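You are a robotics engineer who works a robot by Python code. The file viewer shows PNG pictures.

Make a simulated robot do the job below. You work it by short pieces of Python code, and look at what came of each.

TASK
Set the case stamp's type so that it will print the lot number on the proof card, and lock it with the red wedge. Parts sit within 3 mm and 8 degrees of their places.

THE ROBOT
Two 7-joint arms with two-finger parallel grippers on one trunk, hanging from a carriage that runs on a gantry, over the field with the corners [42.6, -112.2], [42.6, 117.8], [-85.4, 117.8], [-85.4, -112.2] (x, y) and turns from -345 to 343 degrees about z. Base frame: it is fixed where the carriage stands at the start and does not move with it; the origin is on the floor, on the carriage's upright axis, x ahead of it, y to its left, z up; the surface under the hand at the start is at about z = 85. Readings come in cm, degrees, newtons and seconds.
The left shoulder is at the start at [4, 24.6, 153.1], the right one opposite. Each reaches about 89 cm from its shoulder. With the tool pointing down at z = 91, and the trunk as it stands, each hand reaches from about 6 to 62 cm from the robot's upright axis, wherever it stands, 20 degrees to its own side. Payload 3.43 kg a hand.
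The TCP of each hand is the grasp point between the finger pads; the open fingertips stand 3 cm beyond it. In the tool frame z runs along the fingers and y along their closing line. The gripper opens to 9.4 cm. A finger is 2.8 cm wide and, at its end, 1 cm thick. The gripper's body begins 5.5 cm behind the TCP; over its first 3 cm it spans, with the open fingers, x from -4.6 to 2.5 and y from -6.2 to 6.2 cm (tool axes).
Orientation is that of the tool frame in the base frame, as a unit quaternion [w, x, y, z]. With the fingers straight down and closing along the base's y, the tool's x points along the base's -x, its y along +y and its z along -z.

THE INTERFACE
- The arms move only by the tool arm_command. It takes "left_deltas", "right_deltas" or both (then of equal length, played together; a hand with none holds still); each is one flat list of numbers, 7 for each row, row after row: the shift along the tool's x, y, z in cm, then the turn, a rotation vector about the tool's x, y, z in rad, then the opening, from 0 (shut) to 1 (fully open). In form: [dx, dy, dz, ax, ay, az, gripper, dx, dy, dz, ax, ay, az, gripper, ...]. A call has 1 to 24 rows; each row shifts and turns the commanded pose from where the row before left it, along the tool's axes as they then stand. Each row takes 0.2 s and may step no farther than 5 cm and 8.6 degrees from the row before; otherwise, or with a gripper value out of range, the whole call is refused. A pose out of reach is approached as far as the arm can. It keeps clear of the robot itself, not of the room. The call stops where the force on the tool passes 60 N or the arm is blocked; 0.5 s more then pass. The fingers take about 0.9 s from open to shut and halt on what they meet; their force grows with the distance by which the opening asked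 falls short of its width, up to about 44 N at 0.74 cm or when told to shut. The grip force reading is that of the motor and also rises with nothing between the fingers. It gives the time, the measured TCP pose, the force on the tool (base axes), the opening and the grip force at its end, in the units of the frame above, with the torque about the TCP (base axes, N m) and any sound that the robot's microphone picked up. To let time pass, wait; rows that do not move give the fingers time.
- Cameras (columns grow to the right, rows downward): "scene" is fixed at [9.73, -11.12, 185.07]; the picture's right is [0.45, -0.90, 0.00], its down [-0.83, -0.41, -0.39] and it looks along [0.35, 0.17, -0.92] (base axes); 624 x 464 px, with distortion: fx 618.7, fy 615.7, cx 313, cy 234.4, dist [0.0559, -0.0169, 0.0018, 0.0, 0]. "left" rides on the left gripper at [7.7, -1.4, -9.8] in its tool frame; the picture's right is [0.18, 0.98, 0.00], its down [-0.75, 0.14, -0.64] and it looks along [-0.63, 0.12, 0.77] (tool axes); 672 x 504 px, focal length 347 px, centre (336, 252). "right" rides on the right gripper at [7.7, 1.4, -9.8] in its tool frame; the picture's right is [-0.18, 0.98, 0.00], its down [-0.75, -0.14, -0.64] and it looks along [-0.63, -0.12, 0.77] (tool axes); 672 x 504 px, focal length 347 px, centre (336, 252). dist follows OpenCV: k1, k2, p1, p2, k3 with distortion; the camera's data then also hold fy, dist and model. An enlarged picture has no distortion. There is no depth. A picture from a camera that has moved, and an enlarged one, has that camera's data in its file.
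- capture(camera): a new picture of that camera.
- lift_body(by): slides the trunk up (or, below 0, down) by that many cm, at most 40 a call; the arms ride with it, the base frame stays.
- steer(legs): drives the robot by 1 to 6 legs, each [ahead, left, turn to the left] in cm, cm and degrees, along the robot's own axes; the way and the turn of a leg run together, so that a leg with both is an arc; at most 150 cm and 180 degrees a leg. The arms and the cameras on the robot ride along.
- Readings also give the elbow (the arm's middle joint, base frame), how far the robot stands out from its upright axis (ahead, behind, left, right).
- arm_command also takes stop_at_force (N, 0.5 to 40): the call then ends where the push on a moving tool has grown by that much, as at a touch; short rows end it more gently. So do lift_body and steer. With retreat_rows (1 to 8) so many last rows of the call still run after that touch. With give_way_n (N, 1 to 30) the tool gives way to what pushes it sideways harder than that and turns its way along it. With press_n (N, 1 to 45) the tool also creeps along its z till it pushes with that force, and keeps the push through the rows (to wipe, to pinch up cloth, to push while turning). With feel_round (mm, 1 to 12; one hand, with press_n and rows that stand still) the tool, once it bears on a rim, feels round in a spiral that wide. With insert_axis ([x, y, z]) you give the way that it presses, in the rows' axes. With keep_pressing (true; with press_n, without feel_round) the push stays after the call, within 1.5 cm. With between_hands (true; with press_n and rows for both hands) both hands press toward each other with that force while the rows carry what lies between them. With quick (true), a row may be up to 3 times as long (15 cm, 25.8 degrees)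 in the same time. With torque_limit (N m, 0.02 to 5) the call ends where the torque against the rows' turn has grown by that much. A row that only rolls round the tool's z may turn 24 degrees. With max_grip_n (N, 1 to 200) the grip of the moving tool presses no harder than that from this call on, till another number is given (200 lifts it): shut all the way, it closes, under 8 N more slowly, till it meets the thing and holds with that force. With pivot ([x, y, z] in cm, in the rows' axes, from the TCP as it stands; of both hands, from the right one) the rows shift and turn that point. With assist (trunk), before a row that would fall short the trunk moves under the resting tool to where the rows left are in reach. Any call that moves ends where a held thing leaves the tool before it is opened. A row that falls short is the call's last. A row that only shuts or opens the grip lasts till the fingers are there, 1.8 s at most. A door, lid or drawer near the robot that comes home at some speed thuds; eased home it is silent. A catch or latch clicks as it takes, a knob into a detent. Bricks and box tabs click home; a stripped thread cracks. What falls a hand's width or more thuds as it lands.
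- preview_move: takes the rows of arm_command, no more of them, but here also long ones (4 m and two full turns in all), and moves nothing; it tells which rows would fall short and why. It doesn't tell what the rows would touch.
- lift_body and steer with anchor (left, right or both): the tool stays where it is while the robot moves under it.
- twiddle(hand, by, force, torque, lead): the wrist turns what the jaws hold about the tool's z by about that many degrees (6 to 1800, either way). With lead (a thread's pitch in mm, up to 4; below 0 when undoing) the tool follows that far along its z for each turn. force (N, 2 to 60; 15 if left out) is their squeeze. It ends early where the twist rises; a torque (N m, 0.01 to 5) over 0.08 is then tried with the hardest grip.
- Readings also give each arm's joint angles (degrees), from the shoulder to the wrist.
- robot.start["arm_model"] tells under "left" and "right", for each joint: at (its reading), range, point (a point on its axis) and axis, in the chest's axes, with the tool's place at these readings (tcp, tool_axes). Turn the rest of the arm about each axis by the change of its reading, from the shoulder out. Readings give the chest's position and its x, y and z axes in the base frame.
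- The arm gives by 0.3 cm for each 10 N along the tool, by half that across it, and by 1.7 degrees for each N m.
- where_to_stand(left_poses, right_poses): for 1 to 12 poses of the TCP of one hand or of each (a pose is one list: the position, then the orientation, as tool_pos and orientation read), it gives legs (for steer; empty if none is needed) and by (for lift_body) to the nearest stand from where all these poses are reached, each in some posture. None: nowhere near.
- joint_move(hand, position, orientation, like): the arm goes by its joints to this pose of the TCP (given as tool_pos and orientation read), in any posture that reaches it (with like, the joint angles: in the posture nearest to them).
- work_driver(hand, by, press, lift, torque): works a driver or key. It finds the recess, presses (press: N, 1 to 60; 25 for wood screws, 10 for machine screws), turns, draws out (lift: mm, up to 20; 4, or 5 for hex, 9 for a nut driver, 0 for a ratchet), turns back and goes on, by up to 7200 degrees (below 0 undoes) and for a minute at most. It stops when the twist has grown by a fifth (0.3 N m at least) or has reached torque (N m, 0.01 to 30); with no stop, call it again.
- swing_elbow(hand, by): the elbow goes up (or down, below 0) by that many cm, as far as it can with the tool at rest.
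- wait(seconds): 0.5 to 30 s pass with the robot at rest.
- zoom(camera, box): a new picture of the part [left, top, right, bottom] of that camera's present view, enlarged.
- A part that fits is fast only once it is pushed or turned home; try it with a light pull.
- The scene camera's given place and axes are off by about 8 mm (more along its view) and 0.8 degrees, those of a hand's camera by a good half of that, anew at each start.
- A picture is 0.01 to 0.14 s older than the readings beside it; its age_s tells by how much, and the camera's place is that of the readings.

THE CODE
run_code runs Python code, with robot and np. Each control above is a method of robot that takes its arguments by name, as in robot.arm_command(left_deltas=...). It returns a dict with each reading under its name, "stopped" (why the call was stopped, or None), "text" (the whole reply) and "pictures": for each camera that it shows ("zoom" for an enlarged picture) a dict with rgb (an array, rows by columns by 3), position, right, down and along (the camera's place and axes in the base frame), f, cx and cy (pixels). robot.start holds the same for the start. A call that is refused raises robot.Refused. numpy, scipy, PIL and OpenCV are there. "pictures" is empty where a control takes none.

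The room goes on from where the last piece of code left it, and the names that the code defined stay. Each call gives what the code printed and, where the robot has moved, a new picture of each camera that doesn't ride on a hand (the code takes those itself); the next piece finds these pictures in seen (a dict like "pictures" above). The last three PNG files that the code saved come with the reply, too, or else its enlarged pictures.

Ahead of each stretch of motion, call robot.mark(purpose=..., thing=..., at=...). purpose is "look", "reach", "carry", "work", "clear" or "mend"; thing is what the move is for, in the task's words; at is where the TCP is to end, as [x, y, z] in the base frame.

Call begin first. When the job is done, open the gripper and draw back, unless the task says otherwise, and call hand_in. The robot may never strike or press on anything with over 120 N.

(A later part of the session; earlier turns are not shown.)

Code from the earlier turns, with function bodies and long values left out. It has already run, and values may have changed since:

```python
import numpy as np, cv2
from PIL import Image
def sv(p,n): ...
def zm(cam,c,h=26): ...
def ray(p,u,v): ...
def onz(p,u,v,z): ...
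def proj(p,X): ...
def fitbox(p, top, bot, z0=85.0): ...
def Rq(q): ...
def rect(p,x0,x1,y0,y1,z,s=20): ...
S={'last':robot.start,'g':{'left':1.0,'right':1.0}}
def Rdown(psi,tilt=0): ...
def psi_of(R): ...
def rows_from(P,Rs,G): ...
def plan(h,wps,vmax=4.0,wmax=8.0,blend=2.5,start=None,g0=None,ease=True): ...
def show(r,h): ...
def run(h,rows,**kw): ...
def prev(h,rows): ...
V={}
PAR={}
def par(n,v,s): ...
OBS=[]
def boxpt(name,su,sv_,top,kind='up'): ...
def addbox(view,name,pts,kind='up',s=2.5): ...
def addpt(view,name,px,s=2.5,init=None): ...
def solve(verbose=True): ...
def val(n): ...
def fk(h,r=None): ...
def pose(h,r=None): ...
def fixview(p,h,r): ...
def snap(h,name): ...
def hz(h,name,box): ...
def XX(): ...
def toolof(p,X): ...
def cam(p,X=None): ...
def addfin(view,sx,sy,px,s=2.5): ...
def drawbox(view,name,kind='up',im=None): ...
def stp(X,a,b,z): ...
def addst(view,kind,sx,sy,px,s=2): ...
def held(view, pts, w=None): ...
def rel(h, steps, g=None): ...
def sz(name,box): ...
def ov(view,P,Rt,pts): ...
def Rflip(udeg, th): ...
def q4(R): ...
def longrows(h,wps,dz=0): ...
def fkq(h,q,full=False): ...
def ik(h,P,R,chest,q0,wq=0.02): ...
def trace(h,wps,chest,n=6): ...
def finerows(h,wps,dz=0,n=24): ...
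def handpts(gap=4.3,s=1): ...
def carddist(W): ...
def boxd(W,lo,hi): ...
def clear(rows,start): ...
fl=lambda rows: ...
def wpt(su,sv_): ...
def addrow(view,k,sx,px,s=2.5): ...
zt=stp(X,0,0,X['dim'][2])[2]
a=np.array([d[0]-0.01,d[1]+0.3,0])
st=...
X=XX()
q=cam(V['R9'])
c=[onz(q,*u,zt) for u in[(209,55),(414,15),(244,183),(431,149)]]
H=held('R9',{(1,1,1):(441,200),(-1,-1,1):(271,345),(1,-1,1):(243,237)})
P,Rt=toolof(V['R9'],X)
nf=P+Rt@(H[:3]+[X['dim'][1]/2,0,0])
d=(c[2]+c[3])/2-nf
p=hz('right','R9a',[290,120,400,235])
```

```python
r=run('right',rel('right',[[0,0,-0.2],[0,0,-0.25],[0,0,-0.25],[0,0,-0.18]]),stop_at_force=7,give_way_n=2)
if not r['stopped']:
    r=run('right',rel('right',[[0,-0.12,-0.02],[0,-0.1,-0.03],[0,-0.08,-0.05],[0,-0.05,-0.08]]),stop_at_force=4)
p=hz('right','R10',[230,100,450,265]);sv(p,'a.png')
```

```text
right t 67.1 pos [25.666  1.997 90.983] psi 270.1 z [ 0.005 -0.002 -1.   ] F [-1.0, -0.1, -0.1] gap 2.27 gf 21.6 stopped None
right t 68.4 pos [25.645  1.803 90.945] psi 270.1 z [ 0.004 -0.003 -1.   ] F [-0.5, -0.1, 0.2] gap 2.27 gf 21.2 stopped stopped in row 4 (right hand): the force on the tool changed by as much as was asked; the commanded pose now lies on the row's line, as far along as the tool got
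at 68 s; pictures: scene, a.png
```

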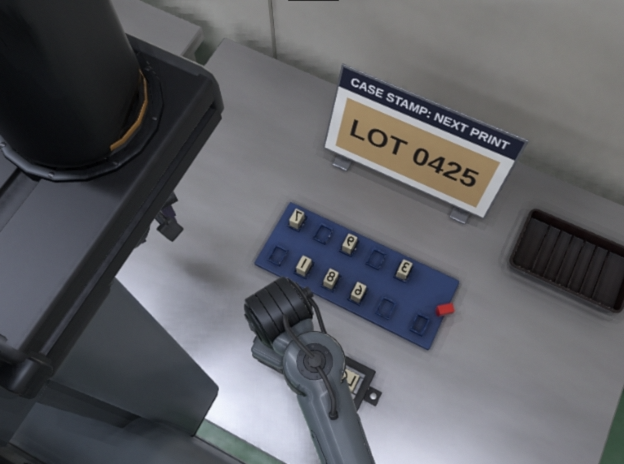

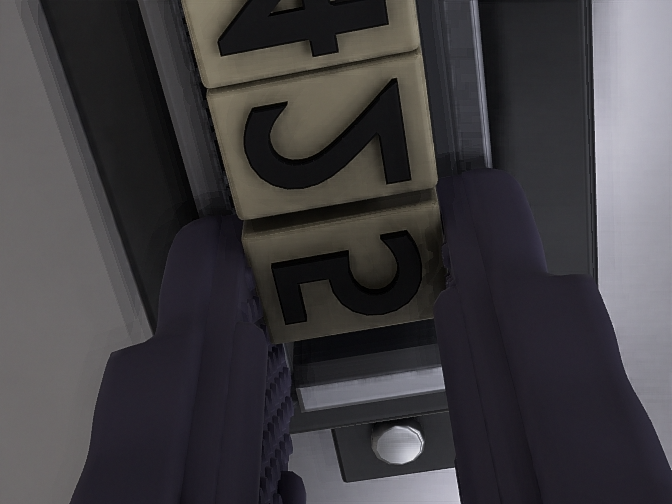

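```python
X=XX();q=cam(V['R10'])
c=[onz(q,*u,zt) for u in[(207,89),(420,50),(242,221),(438,187)]];print(c)
P,Rt=toolof(V['R10'],X);nf=P+Rt@(H[:3]+[X['dim'][1]/2,0,0]);d=(c[2]+c[3])/2-nf;print(P,nf,d)
p=hz('right','R10a',[295,140,395,215]);sv(p,'a.png')
print(S['last']['text'])
```

```text
[array([26.76 , -1.557, 88.958]), array([24.408, -1.546, 88.958]), array([26.748,  0.053, 88.958]), array([24.4  ,  0.05 , 88.958])]
[25.597  1.822 90.937] [25.579  0.189 89.068] [-0.004 -0.137 -0.11 ]
t: 68.4
left_tool_pos: [31.95, 28.16, 97.75]
left_orientation: [0.0, -0.5, 0.866, -0.002]
left_force: [0.0, 0.1, -0.3]
left_wrist_torque: [0.02, -0.01, 0.0]
left_finger_gap: 4.32
left_finger_force: 0.1
left_joint angles: [-14.3, 18.5, -15.2, 120.4, 50.9, -107.5, 30.2]
left_elbow: [-1.29, 34.57, 112.09]
right_tool_pos: [25.66, 1.81, 90.99]
right_orientation: [0.0, 0.708, -0.706, 0.003]
right_force: [-0.5, -0.1, 0.2]
right_wrist_torque: [-0.03, 0.01, -0.02]
right_finger_gap: 2.27
right_finger_force: 21.2
right_joint angles: [-6.5, 5.8, -46.7, 103.1, -13.9, -94.5, -29.3]
right_elbow: [2.58, -25.81, 109.98]
right joints allow a turn about the tool's z of: [270.0, -190.0]
trunk travel left (down, up): [-59.5, 18.6]
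robot x, y, heading: [0.12, 0.1, 0.2]
stands out: [37.3, 9.4, 41.6, 32.9]
chest position: [0.05, 0.01, 144.18]
chest axes: [[1.0, 0.0, 0.0], [0.0, 1.0, 0.0], [0.0, 0.0, 1.0]]
stopped in row 4 (right hand): the force on the tool changed by as much as was asked; the commanded pose now lies on the row's line, as far along as the tool got
at 68 s; pictures: a.png
```

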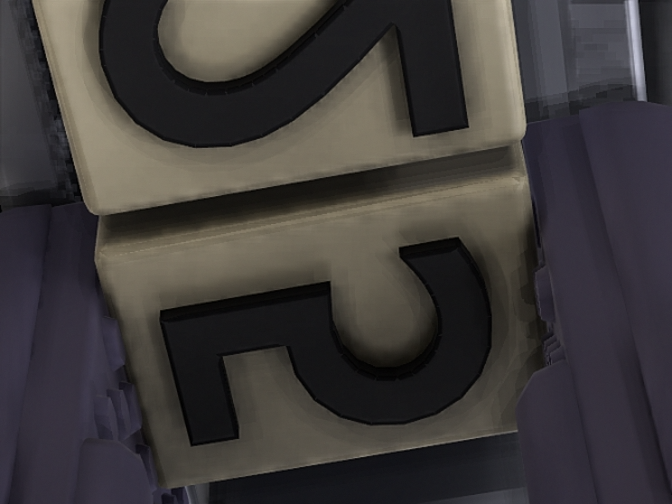

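```python
r=run('right',rel('right',[[0,-0.08,0],[0,-0.07,0],[0,-0.06,0],[0,-0.05,0],[0,-0.05,0]]),stop_at_force=4)
p=hz('right','R11a',[295,140,395,215]);sv(p,'a.png')
```

```text
right t 69.5 pos [25.629  1.644 90.966] psi 270.1 z [ 0.005  0.003 -1.   ] F [-2.2, 2.3, 0.5] gap 2.27 gf 21.4 stopped None
at 70 s; pictures: scene, a.png
```

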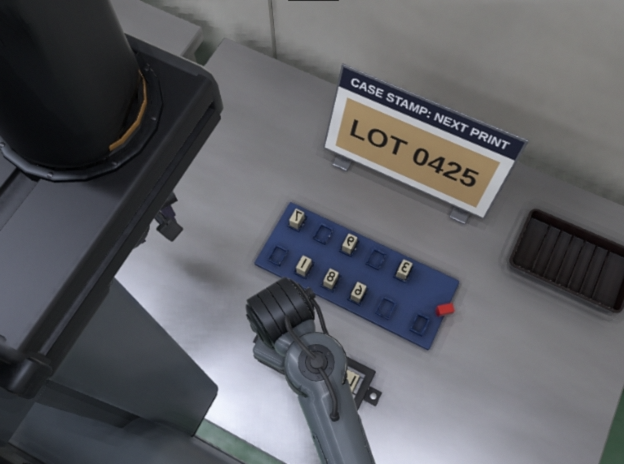

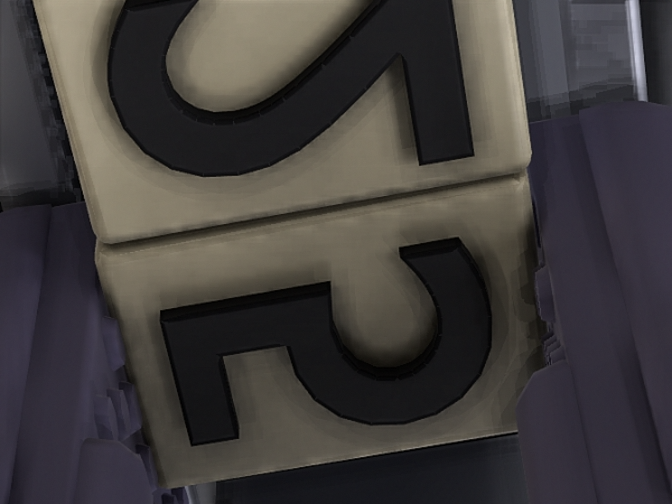

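```python
P,Rt=pose('right')
robot.mark(purpose='clear',thing='type 5',at=[float(P[0]),float(P[1]),95.5])
r=run('right',[[0,0,0,0,0,0,0.48]])
x,y,a,zw=val('wedge')[:4];R=Rdown(a-90);g=np.array([x,y,0])-0.8*R[:,0]
P,Rt=pose('right')
robot.mark(purpose='reach',thing='red wedge',at=[float(g[0]),float(g[1]),float(zw+2.05)])
rows=plan('right',[(P+[0,0,4.4],Rt,0.48),(g+[0,0,95.8],R,0.48),(g+[0,0,92.0],R,0.48)],vmax=3.5,blend=2)
print(len(rows),g);prev('right',rows)
r=run('right',rows)
p=hz('right','R12',[230,70,450,235]);sv(p,'a.png')
z=sz('S7',[255,315,385,412]);sv(z,'b.png')
```

```text
right t 70.7 pos [25.807  1.363 90.967] psi 270.1 z [ 0.005  0.002 -1.   ] F [0.1, -0.2, -0.1] gap 4.5 gf 0.0 stopped None
12 [ 43.451 -17.31    0.   ]
every row is in reach
right t 73.5 pos [ 43.473 -17.24   92.037] psi 219.5 z [-0.005  0.002 -1.   ] F [0.2, 0.3, 0.3] gap 4.5 gf 0.1 stopped None
at 73 s; pictures: scene, a.png, b.png
```

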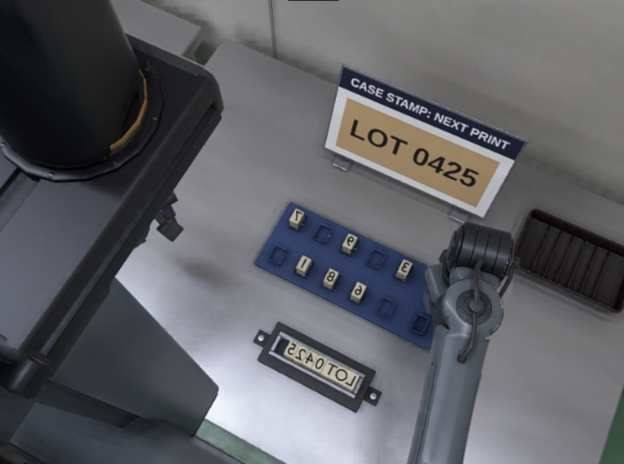

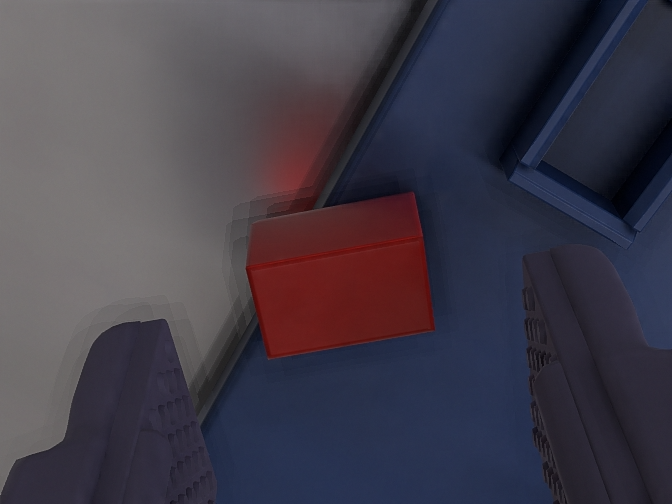

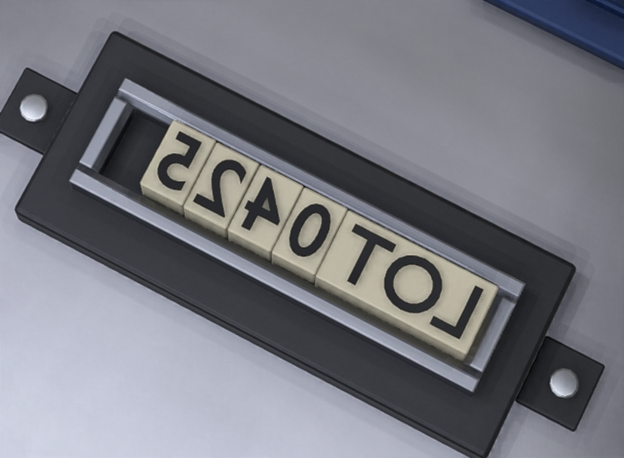

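```python
for k,px in {(1,-1):(246,265),(-1,-1):(423,237),(-1,1):(436,331),(1,1):(268,359)}.items(): OBS.append(('R12',wpt(*k),np.array(px,float),1.8,'wedge'+str(k)))
solve(['wedge','zt','trayh',V['R12']['stop']])
X=XX();P,Rt=toolof(V['R12'],X);w=X['wedge'];e=Rt.T@(np.array([w[0],w[1],w[3]])-P);print(e,psi_of(Rt),w[2]-90+360)
# side profile of wedge: intersect rays with its end-face plane
u=np.array([np.cos(np.radians(w[2])),np.sin(np.radians(w[2])),0]);v=np.array([-u[1],u[0],0]);T=np.array([w[0],w[1],w[3]])
def prof(view,px,su):
    o,d=ray(cam(V[view]),*px);Q=o+d*((T+su*u*w[4]/2-o)@u)/(d@u)-T;return round(Q@v,2),round(Q[2],2)
print([prof('Sw2',p_,-1) for p_ in[(207,165),(180,205),(173,250),(195,325),(215,332),(245,292)]])
print([prof('R2w',p_,-1) for p_ in[(402,28),(546,71)]])
z=sz('S8',[265,322,315,360]);sv(z,'a.png')
q=cam(V['S7']);print([onz(q,*p_,88.96) for p_ in[(174,119),(141,182)]],stp(X,0,X['sdim'][0]-X['sdim'][1]+X['sdim'][2],0))
```

```text
zt [84.776] +- [0.074]
trayh [1.016] +- [0.038]
wedge [ 42.83  -17.798 -50.83   88.195   2.402   1.401   0.702  -0.635] +- [0.031 0.029 0.313 0.077 0.016 0.015 0.788 1.234]
stop_right_73.5 [-0.012 -0.028 -0.014 -0.007  0.002  0.004] +- [0.033 0.035 0.046 0.08  0.08  0.08 ]
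rms 0.51 [('R1a', 'wedge(-1, 1)', [0.7, 2.8])]
[ 0.819 -0.051  3.824] 219.47935822469648 219.16993732066646
[(np.float64(0.67), np.float64(0.06)), (np.float64(0.67), np.float64(-1.47)), (np.float64(0.4), np.float64(-2.28)), (np.float64(-0.42), np.float64(-2.28)), (np.float64(-0.69), np.float64(-1.55)), (np.float64(-0.69), np.float64(0.09))]
[(np.float64(0.69), np.float64(-0.03)), (np.float64(0.45), np.float64(-2.28))]
[array([26.838,  1.67 , 88.96 ]), array([24.523,  1.65 , 88.96 ])] [25.619  3.262 86.415]
at 73 s; pictures: a.png
```

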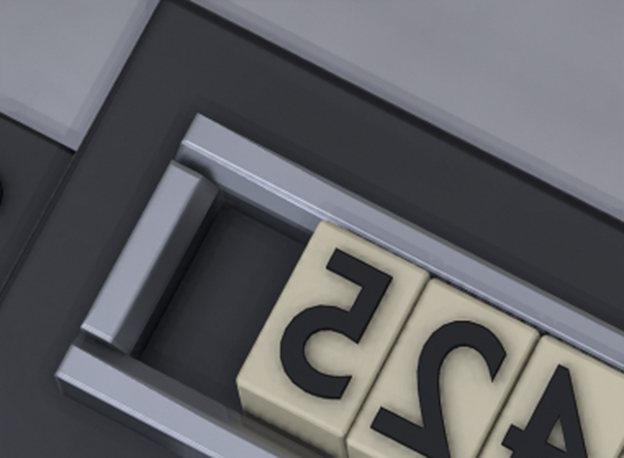

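```python
r=run('right',[[0.01,-0.01,0.6,0,0,0,0.44],[0.01,0,0.65,0,0,0,0.4],[0,0,0.42,0,0,0,0.38],[0,0,0,0,0,0,0.38],[0,0,0,0,0,0,0.0]])
p=hz('right','R13',[230,110,450,275]);sv(p,'a.png')
```

```text
right t 75.7 pos [ 43.386 -17.223  90.307] psi 219.4 z [ 0.004 -0.003 -1.   ] F [-0.2, -0.6, 0.7] gap 2.28 gf 16.8 stopped None
at 76 s; pictures: scene, a.png
```

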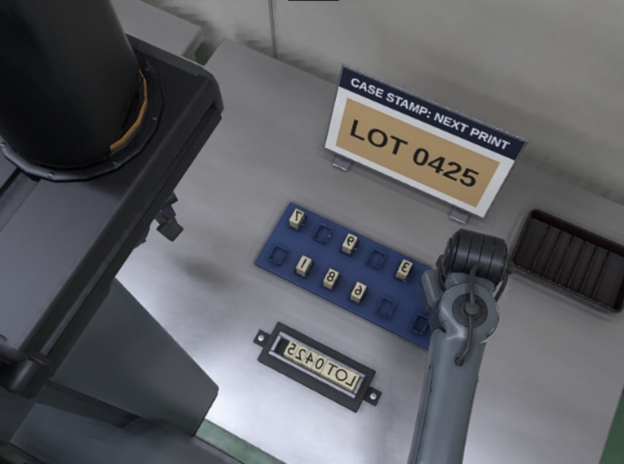

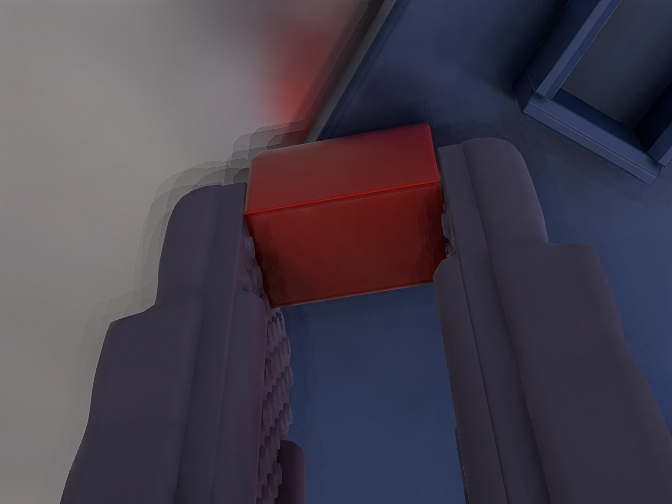

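```python
P,Rt=pose('right')
robot.mark(purpose='carry',thing='red wedge',at=[25.65,3.28,90.95])
rows=plan('right',[(P+[0,0,5.5],Rt,0),([26.2,2.6,95.8],Rdown(270),0),([25.66,3.28,94.0],Rdown(270),0)],vmax=3.5,wmax=8.3,blend=2,g0=0)
prev('right',rows)
r=run('right',rows);print(r['right_joint angles'])
p=hz('right','R14a',[230,110,450,275]);sv(p,'b.png');p=hz('right','R14b',[230,0,430,150]);sv(p,'c.png')
```

```text
every row is in reach
right t 78.5 pos [25.615  3.31  94.134] psi 269.9 z [-0.009  0.002 -1.   ] F [0.5, -0.3, 0.1] gap 2.28 gf 16.6 stopped None
[-6.7, 2.5, -46.0, 105.9, -15.0, -100.1, -29.1]
at 78 s; pictures: scene, b.png, c.png
```

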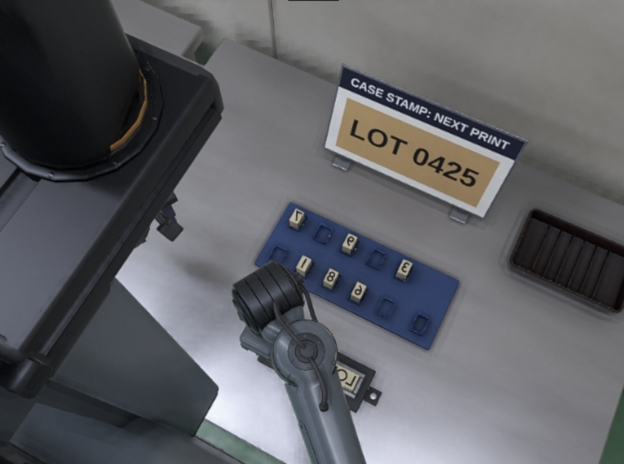

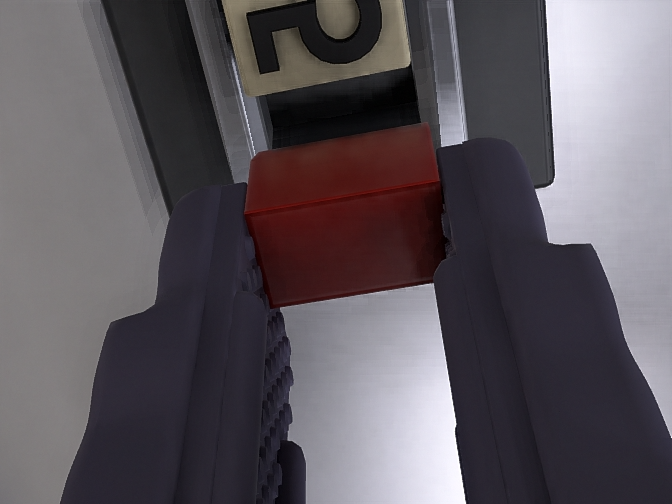

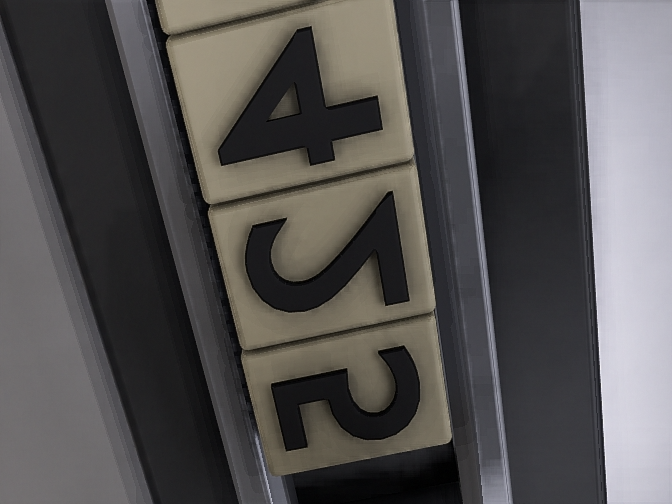

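```python
X=XX();zt=stp(X,0,0,X['dim'][2])[2];q=cam(V['R14b'])
c=[onz(q,*u,zt) for u in[(165,38),(206,206),(415,160),(241,352),(434,312),(271,478),(452,443)]];print(np.array(c))
H=held('R14a',{(1,1,1):(441,181),(-1,-1,1):(271,309),(1,-1,1):(245,213)},w=1.4)
P,Rt=toolof(V['R14a'],X);cw=P+Rt@H[:3];tgt=np.mean(c[1:],0);tgt[1]=(c[5][1]+c[6][1])/2+0.8;tgt[2]=zt-0.16
print(P,Rt[:,2],'wedge top',cw,'foot',cw+2.4*Rt[:,2],'target',tgt,tgt-cw)
```

```text
[[26.788 -3.176 88.972]
 [26.789 -1.586 88.972]
 [24.404 -1.586 88.972]
 [26.796  0.024 88.972]
 [24.428  0.02  88.972]
 [26.807  1.626 88.972]
 [24.431  1.625 88.972]]
held [0.758 0.018 1.994 0.456] 0.4854575120305782
[25.576  3.264 94.117] [-0.008  0.002 -1.   ] wedge top [25.539  2.51  92.121] foot [25.518  2.515 89.721] target [25.609  2.426 88.812] [ 0.07  -0.085 -3.309]
at 78 s; pictures: none, as the robot has not moved
```

```python
robot.mark(purpose='work',thing='red wedge, pressed home',at=[25.66,3.2,90.8])
st=[[0.05,-0.04,-0.6],[0.03,-0.02,-0.55],[0,0,-0.45],[0,0,-0.4],[0,0,-0.3],[0,0,-0.3],[0,0,-0.25],[0,0,-0.2],[0,0,-0.15],[0,0,-0.12],[0,0,-0.1],[0,0,-0.1],[0,0,-0.1]]
r=run('right',rel('right',st),stop_at_force=8,give_way_n=2);print(r['text'][-300:])
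p=hz('right','R15',[230,100,450,265]);sv(p,'a.png')
```

```text
right t 81.5 pos [25.664  3.233 90.913] psi 269.7 z [-0.006  0.002 -1.   ] F [0.4, -0.1, 0.7] gap 2.28 gf 17.1 stopped stopped in row 13 (right hand): the force on the tool changed by as much as was asked; the commanded pose now lies on the row's line, as far along as the tool got
1.6, 32.0]
chest position: [0.04, 0.01, 144.17]
chest axes: [[1.0, 0.0, -0.0002], [0.0, 1.0, 0.0001], [0.0002, -0.0001, 1.0]]
heard: snap
stopped in row 13 (right hand): the force on the tool changed by as much as was asked; the commanded pose now lies on the row's line, as far along as the tool got
at 82 s; pictures: scene, a.png
```

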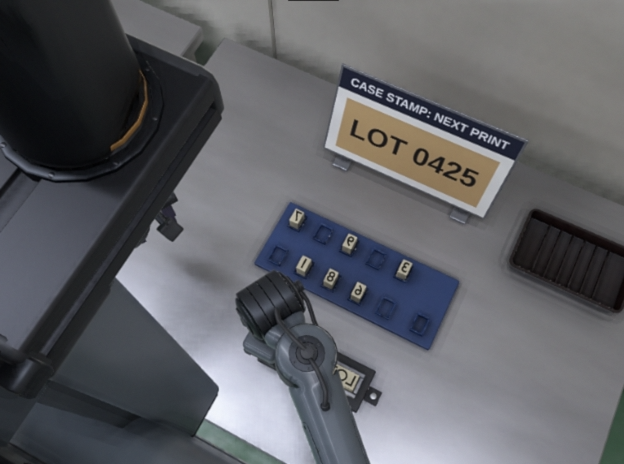

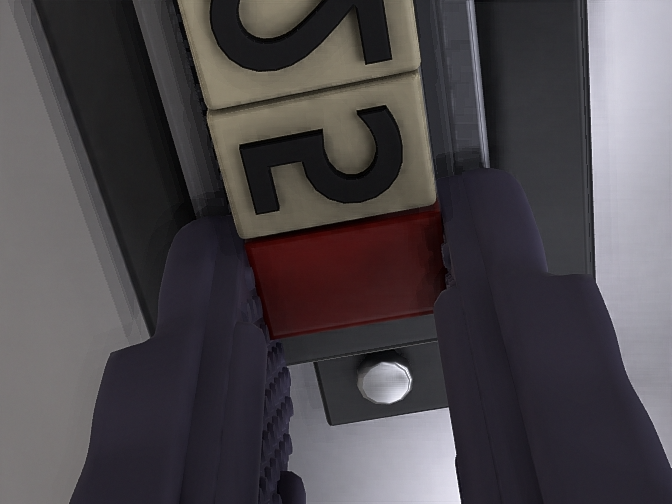

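```python
robot.mark(purpose='work',thing='red wedge, light pull to check it holds',at=[25.66,3.23,91.0])
r=run('right',rel('right',[[0,0,0.07]]*5),stop_at_force=3);print(r['text'][-260:])
p=hz('right','R16',[230,100,450,265]);sv(p,'a.png')
```

```text
right t 82.6 pos [25.639  3.254 90.921] psi 269.7 z [-0.006  0.002 -1.   ] F [-0.9, -0.7, 0.2] gap 2.28 gf 16.5 stopped stopped in row 3 (right hand): the force on the tool changed by as much as was asked; the commanded pose now lies on the row's line, as far along as the tool got
ition: [0.04, 0.01, 144.18]
chest axes: [[1.0, 0.0, -0.0001], [0.0, 1.0, 0.0], [0.0001, 0.0, 1.0]]
stopped in row 3 (right hand): the force on the tool changed by as much as was asked; the commanded pose now lies on the row's line, as far along as the tool got
at 83 s; pictures: scene, a.png
```

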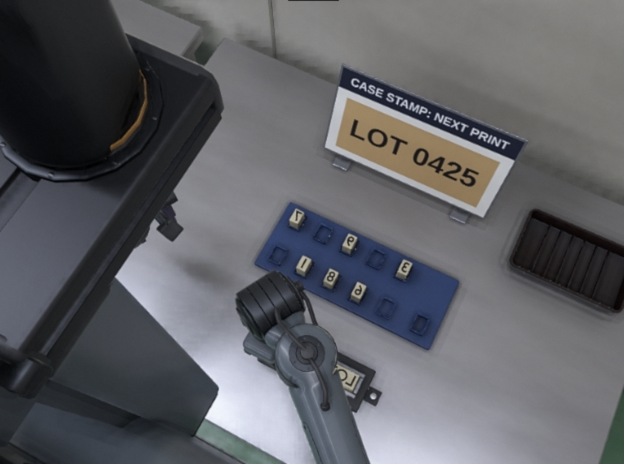

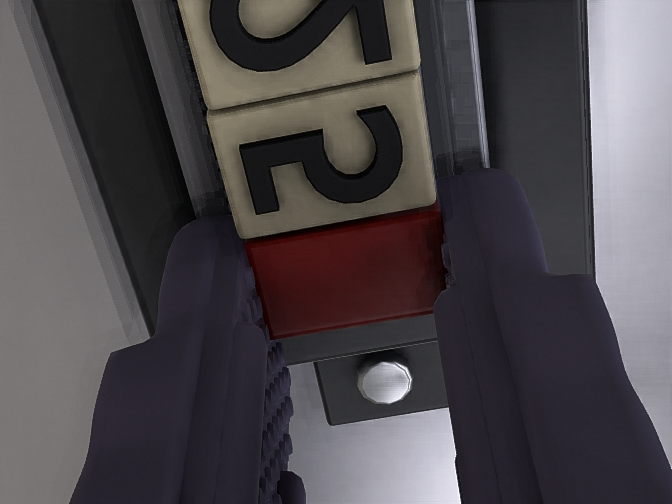

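```python
robot.mark(purpose='clear',thing='red wedge',at=[32,-26,102])
r=run('right',[[0,0,0,0,0,0,0.5]])
P,Rt=pose('right')
rows=plan('right',[(P+[0,0,5.5],Rt,0.6),([32,-26,102],Rdown(235),1.0)],vmax=3.5,blend=2);prev('right',rows)
r=run('right',rows);print(r['text'][-120:])
z=sz('S9',[255,315,385,412]);sv(z,'a.png');z2=sz('S10',[265,322,315,360]);sv(z2,'b.png')
im=rect(cam(V['S9']),22,29.5,-12,5.5,89.0,50);Image.fromarray(im[:,::-1].copy()).save('c.png')
```

```text
right t 83.3 pos [25.698  3.254 90.941] psi 269.7 z [-0.005  0.002 -1.   ] F [-0.4, -0.4, -0.2] gap 4.71 gf 0.0 stopped None
every row is in reach
right t 86.4 pos [ 32.072 -26.071 101.932] psi 235.0 z [-0.003  0.002 -1.   ] F [0.1, 0.8, 0.7] gap 9.26 gf 0.0 stopped None
34.1]
chest position: [0.06, 0.02, 144.18]
chest axes: [[1.0, 0.0, 0.0001], [0.0, 1.0, 0.0001], [-0.0001, -0.0001, 1.0]]
at 86 s; pictures: scene, a.png, b.png, c.png
```

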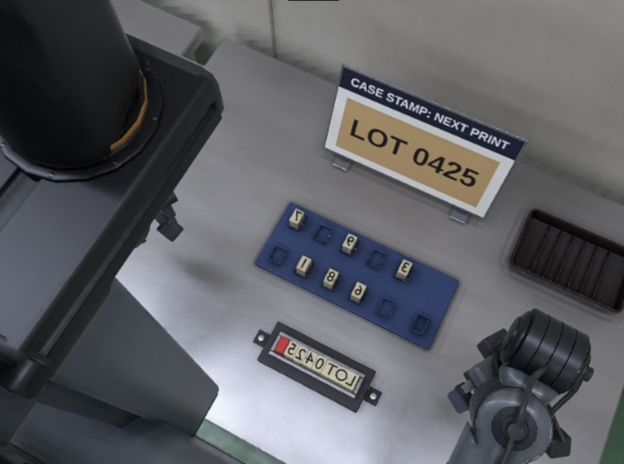

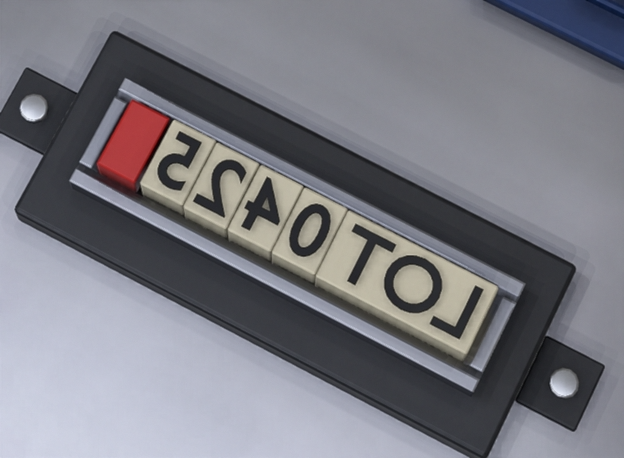

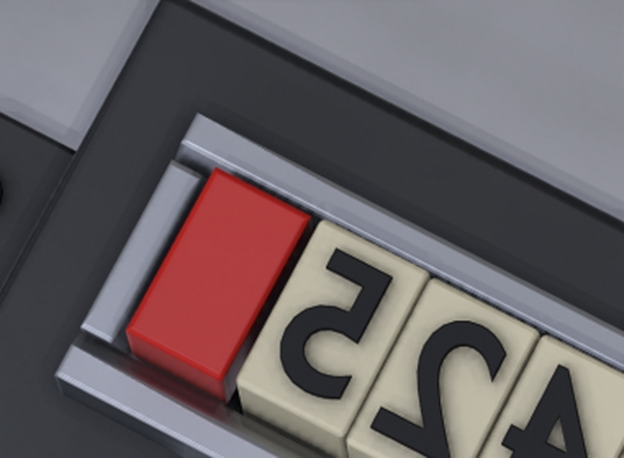

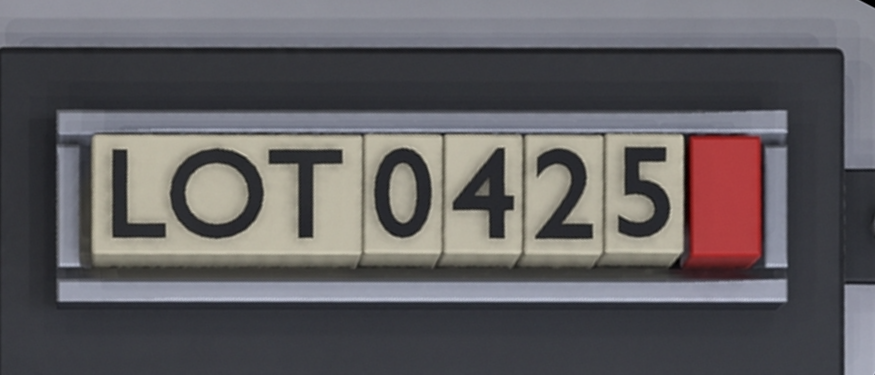

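Request:
hand_in()

```text
Handed in.
```

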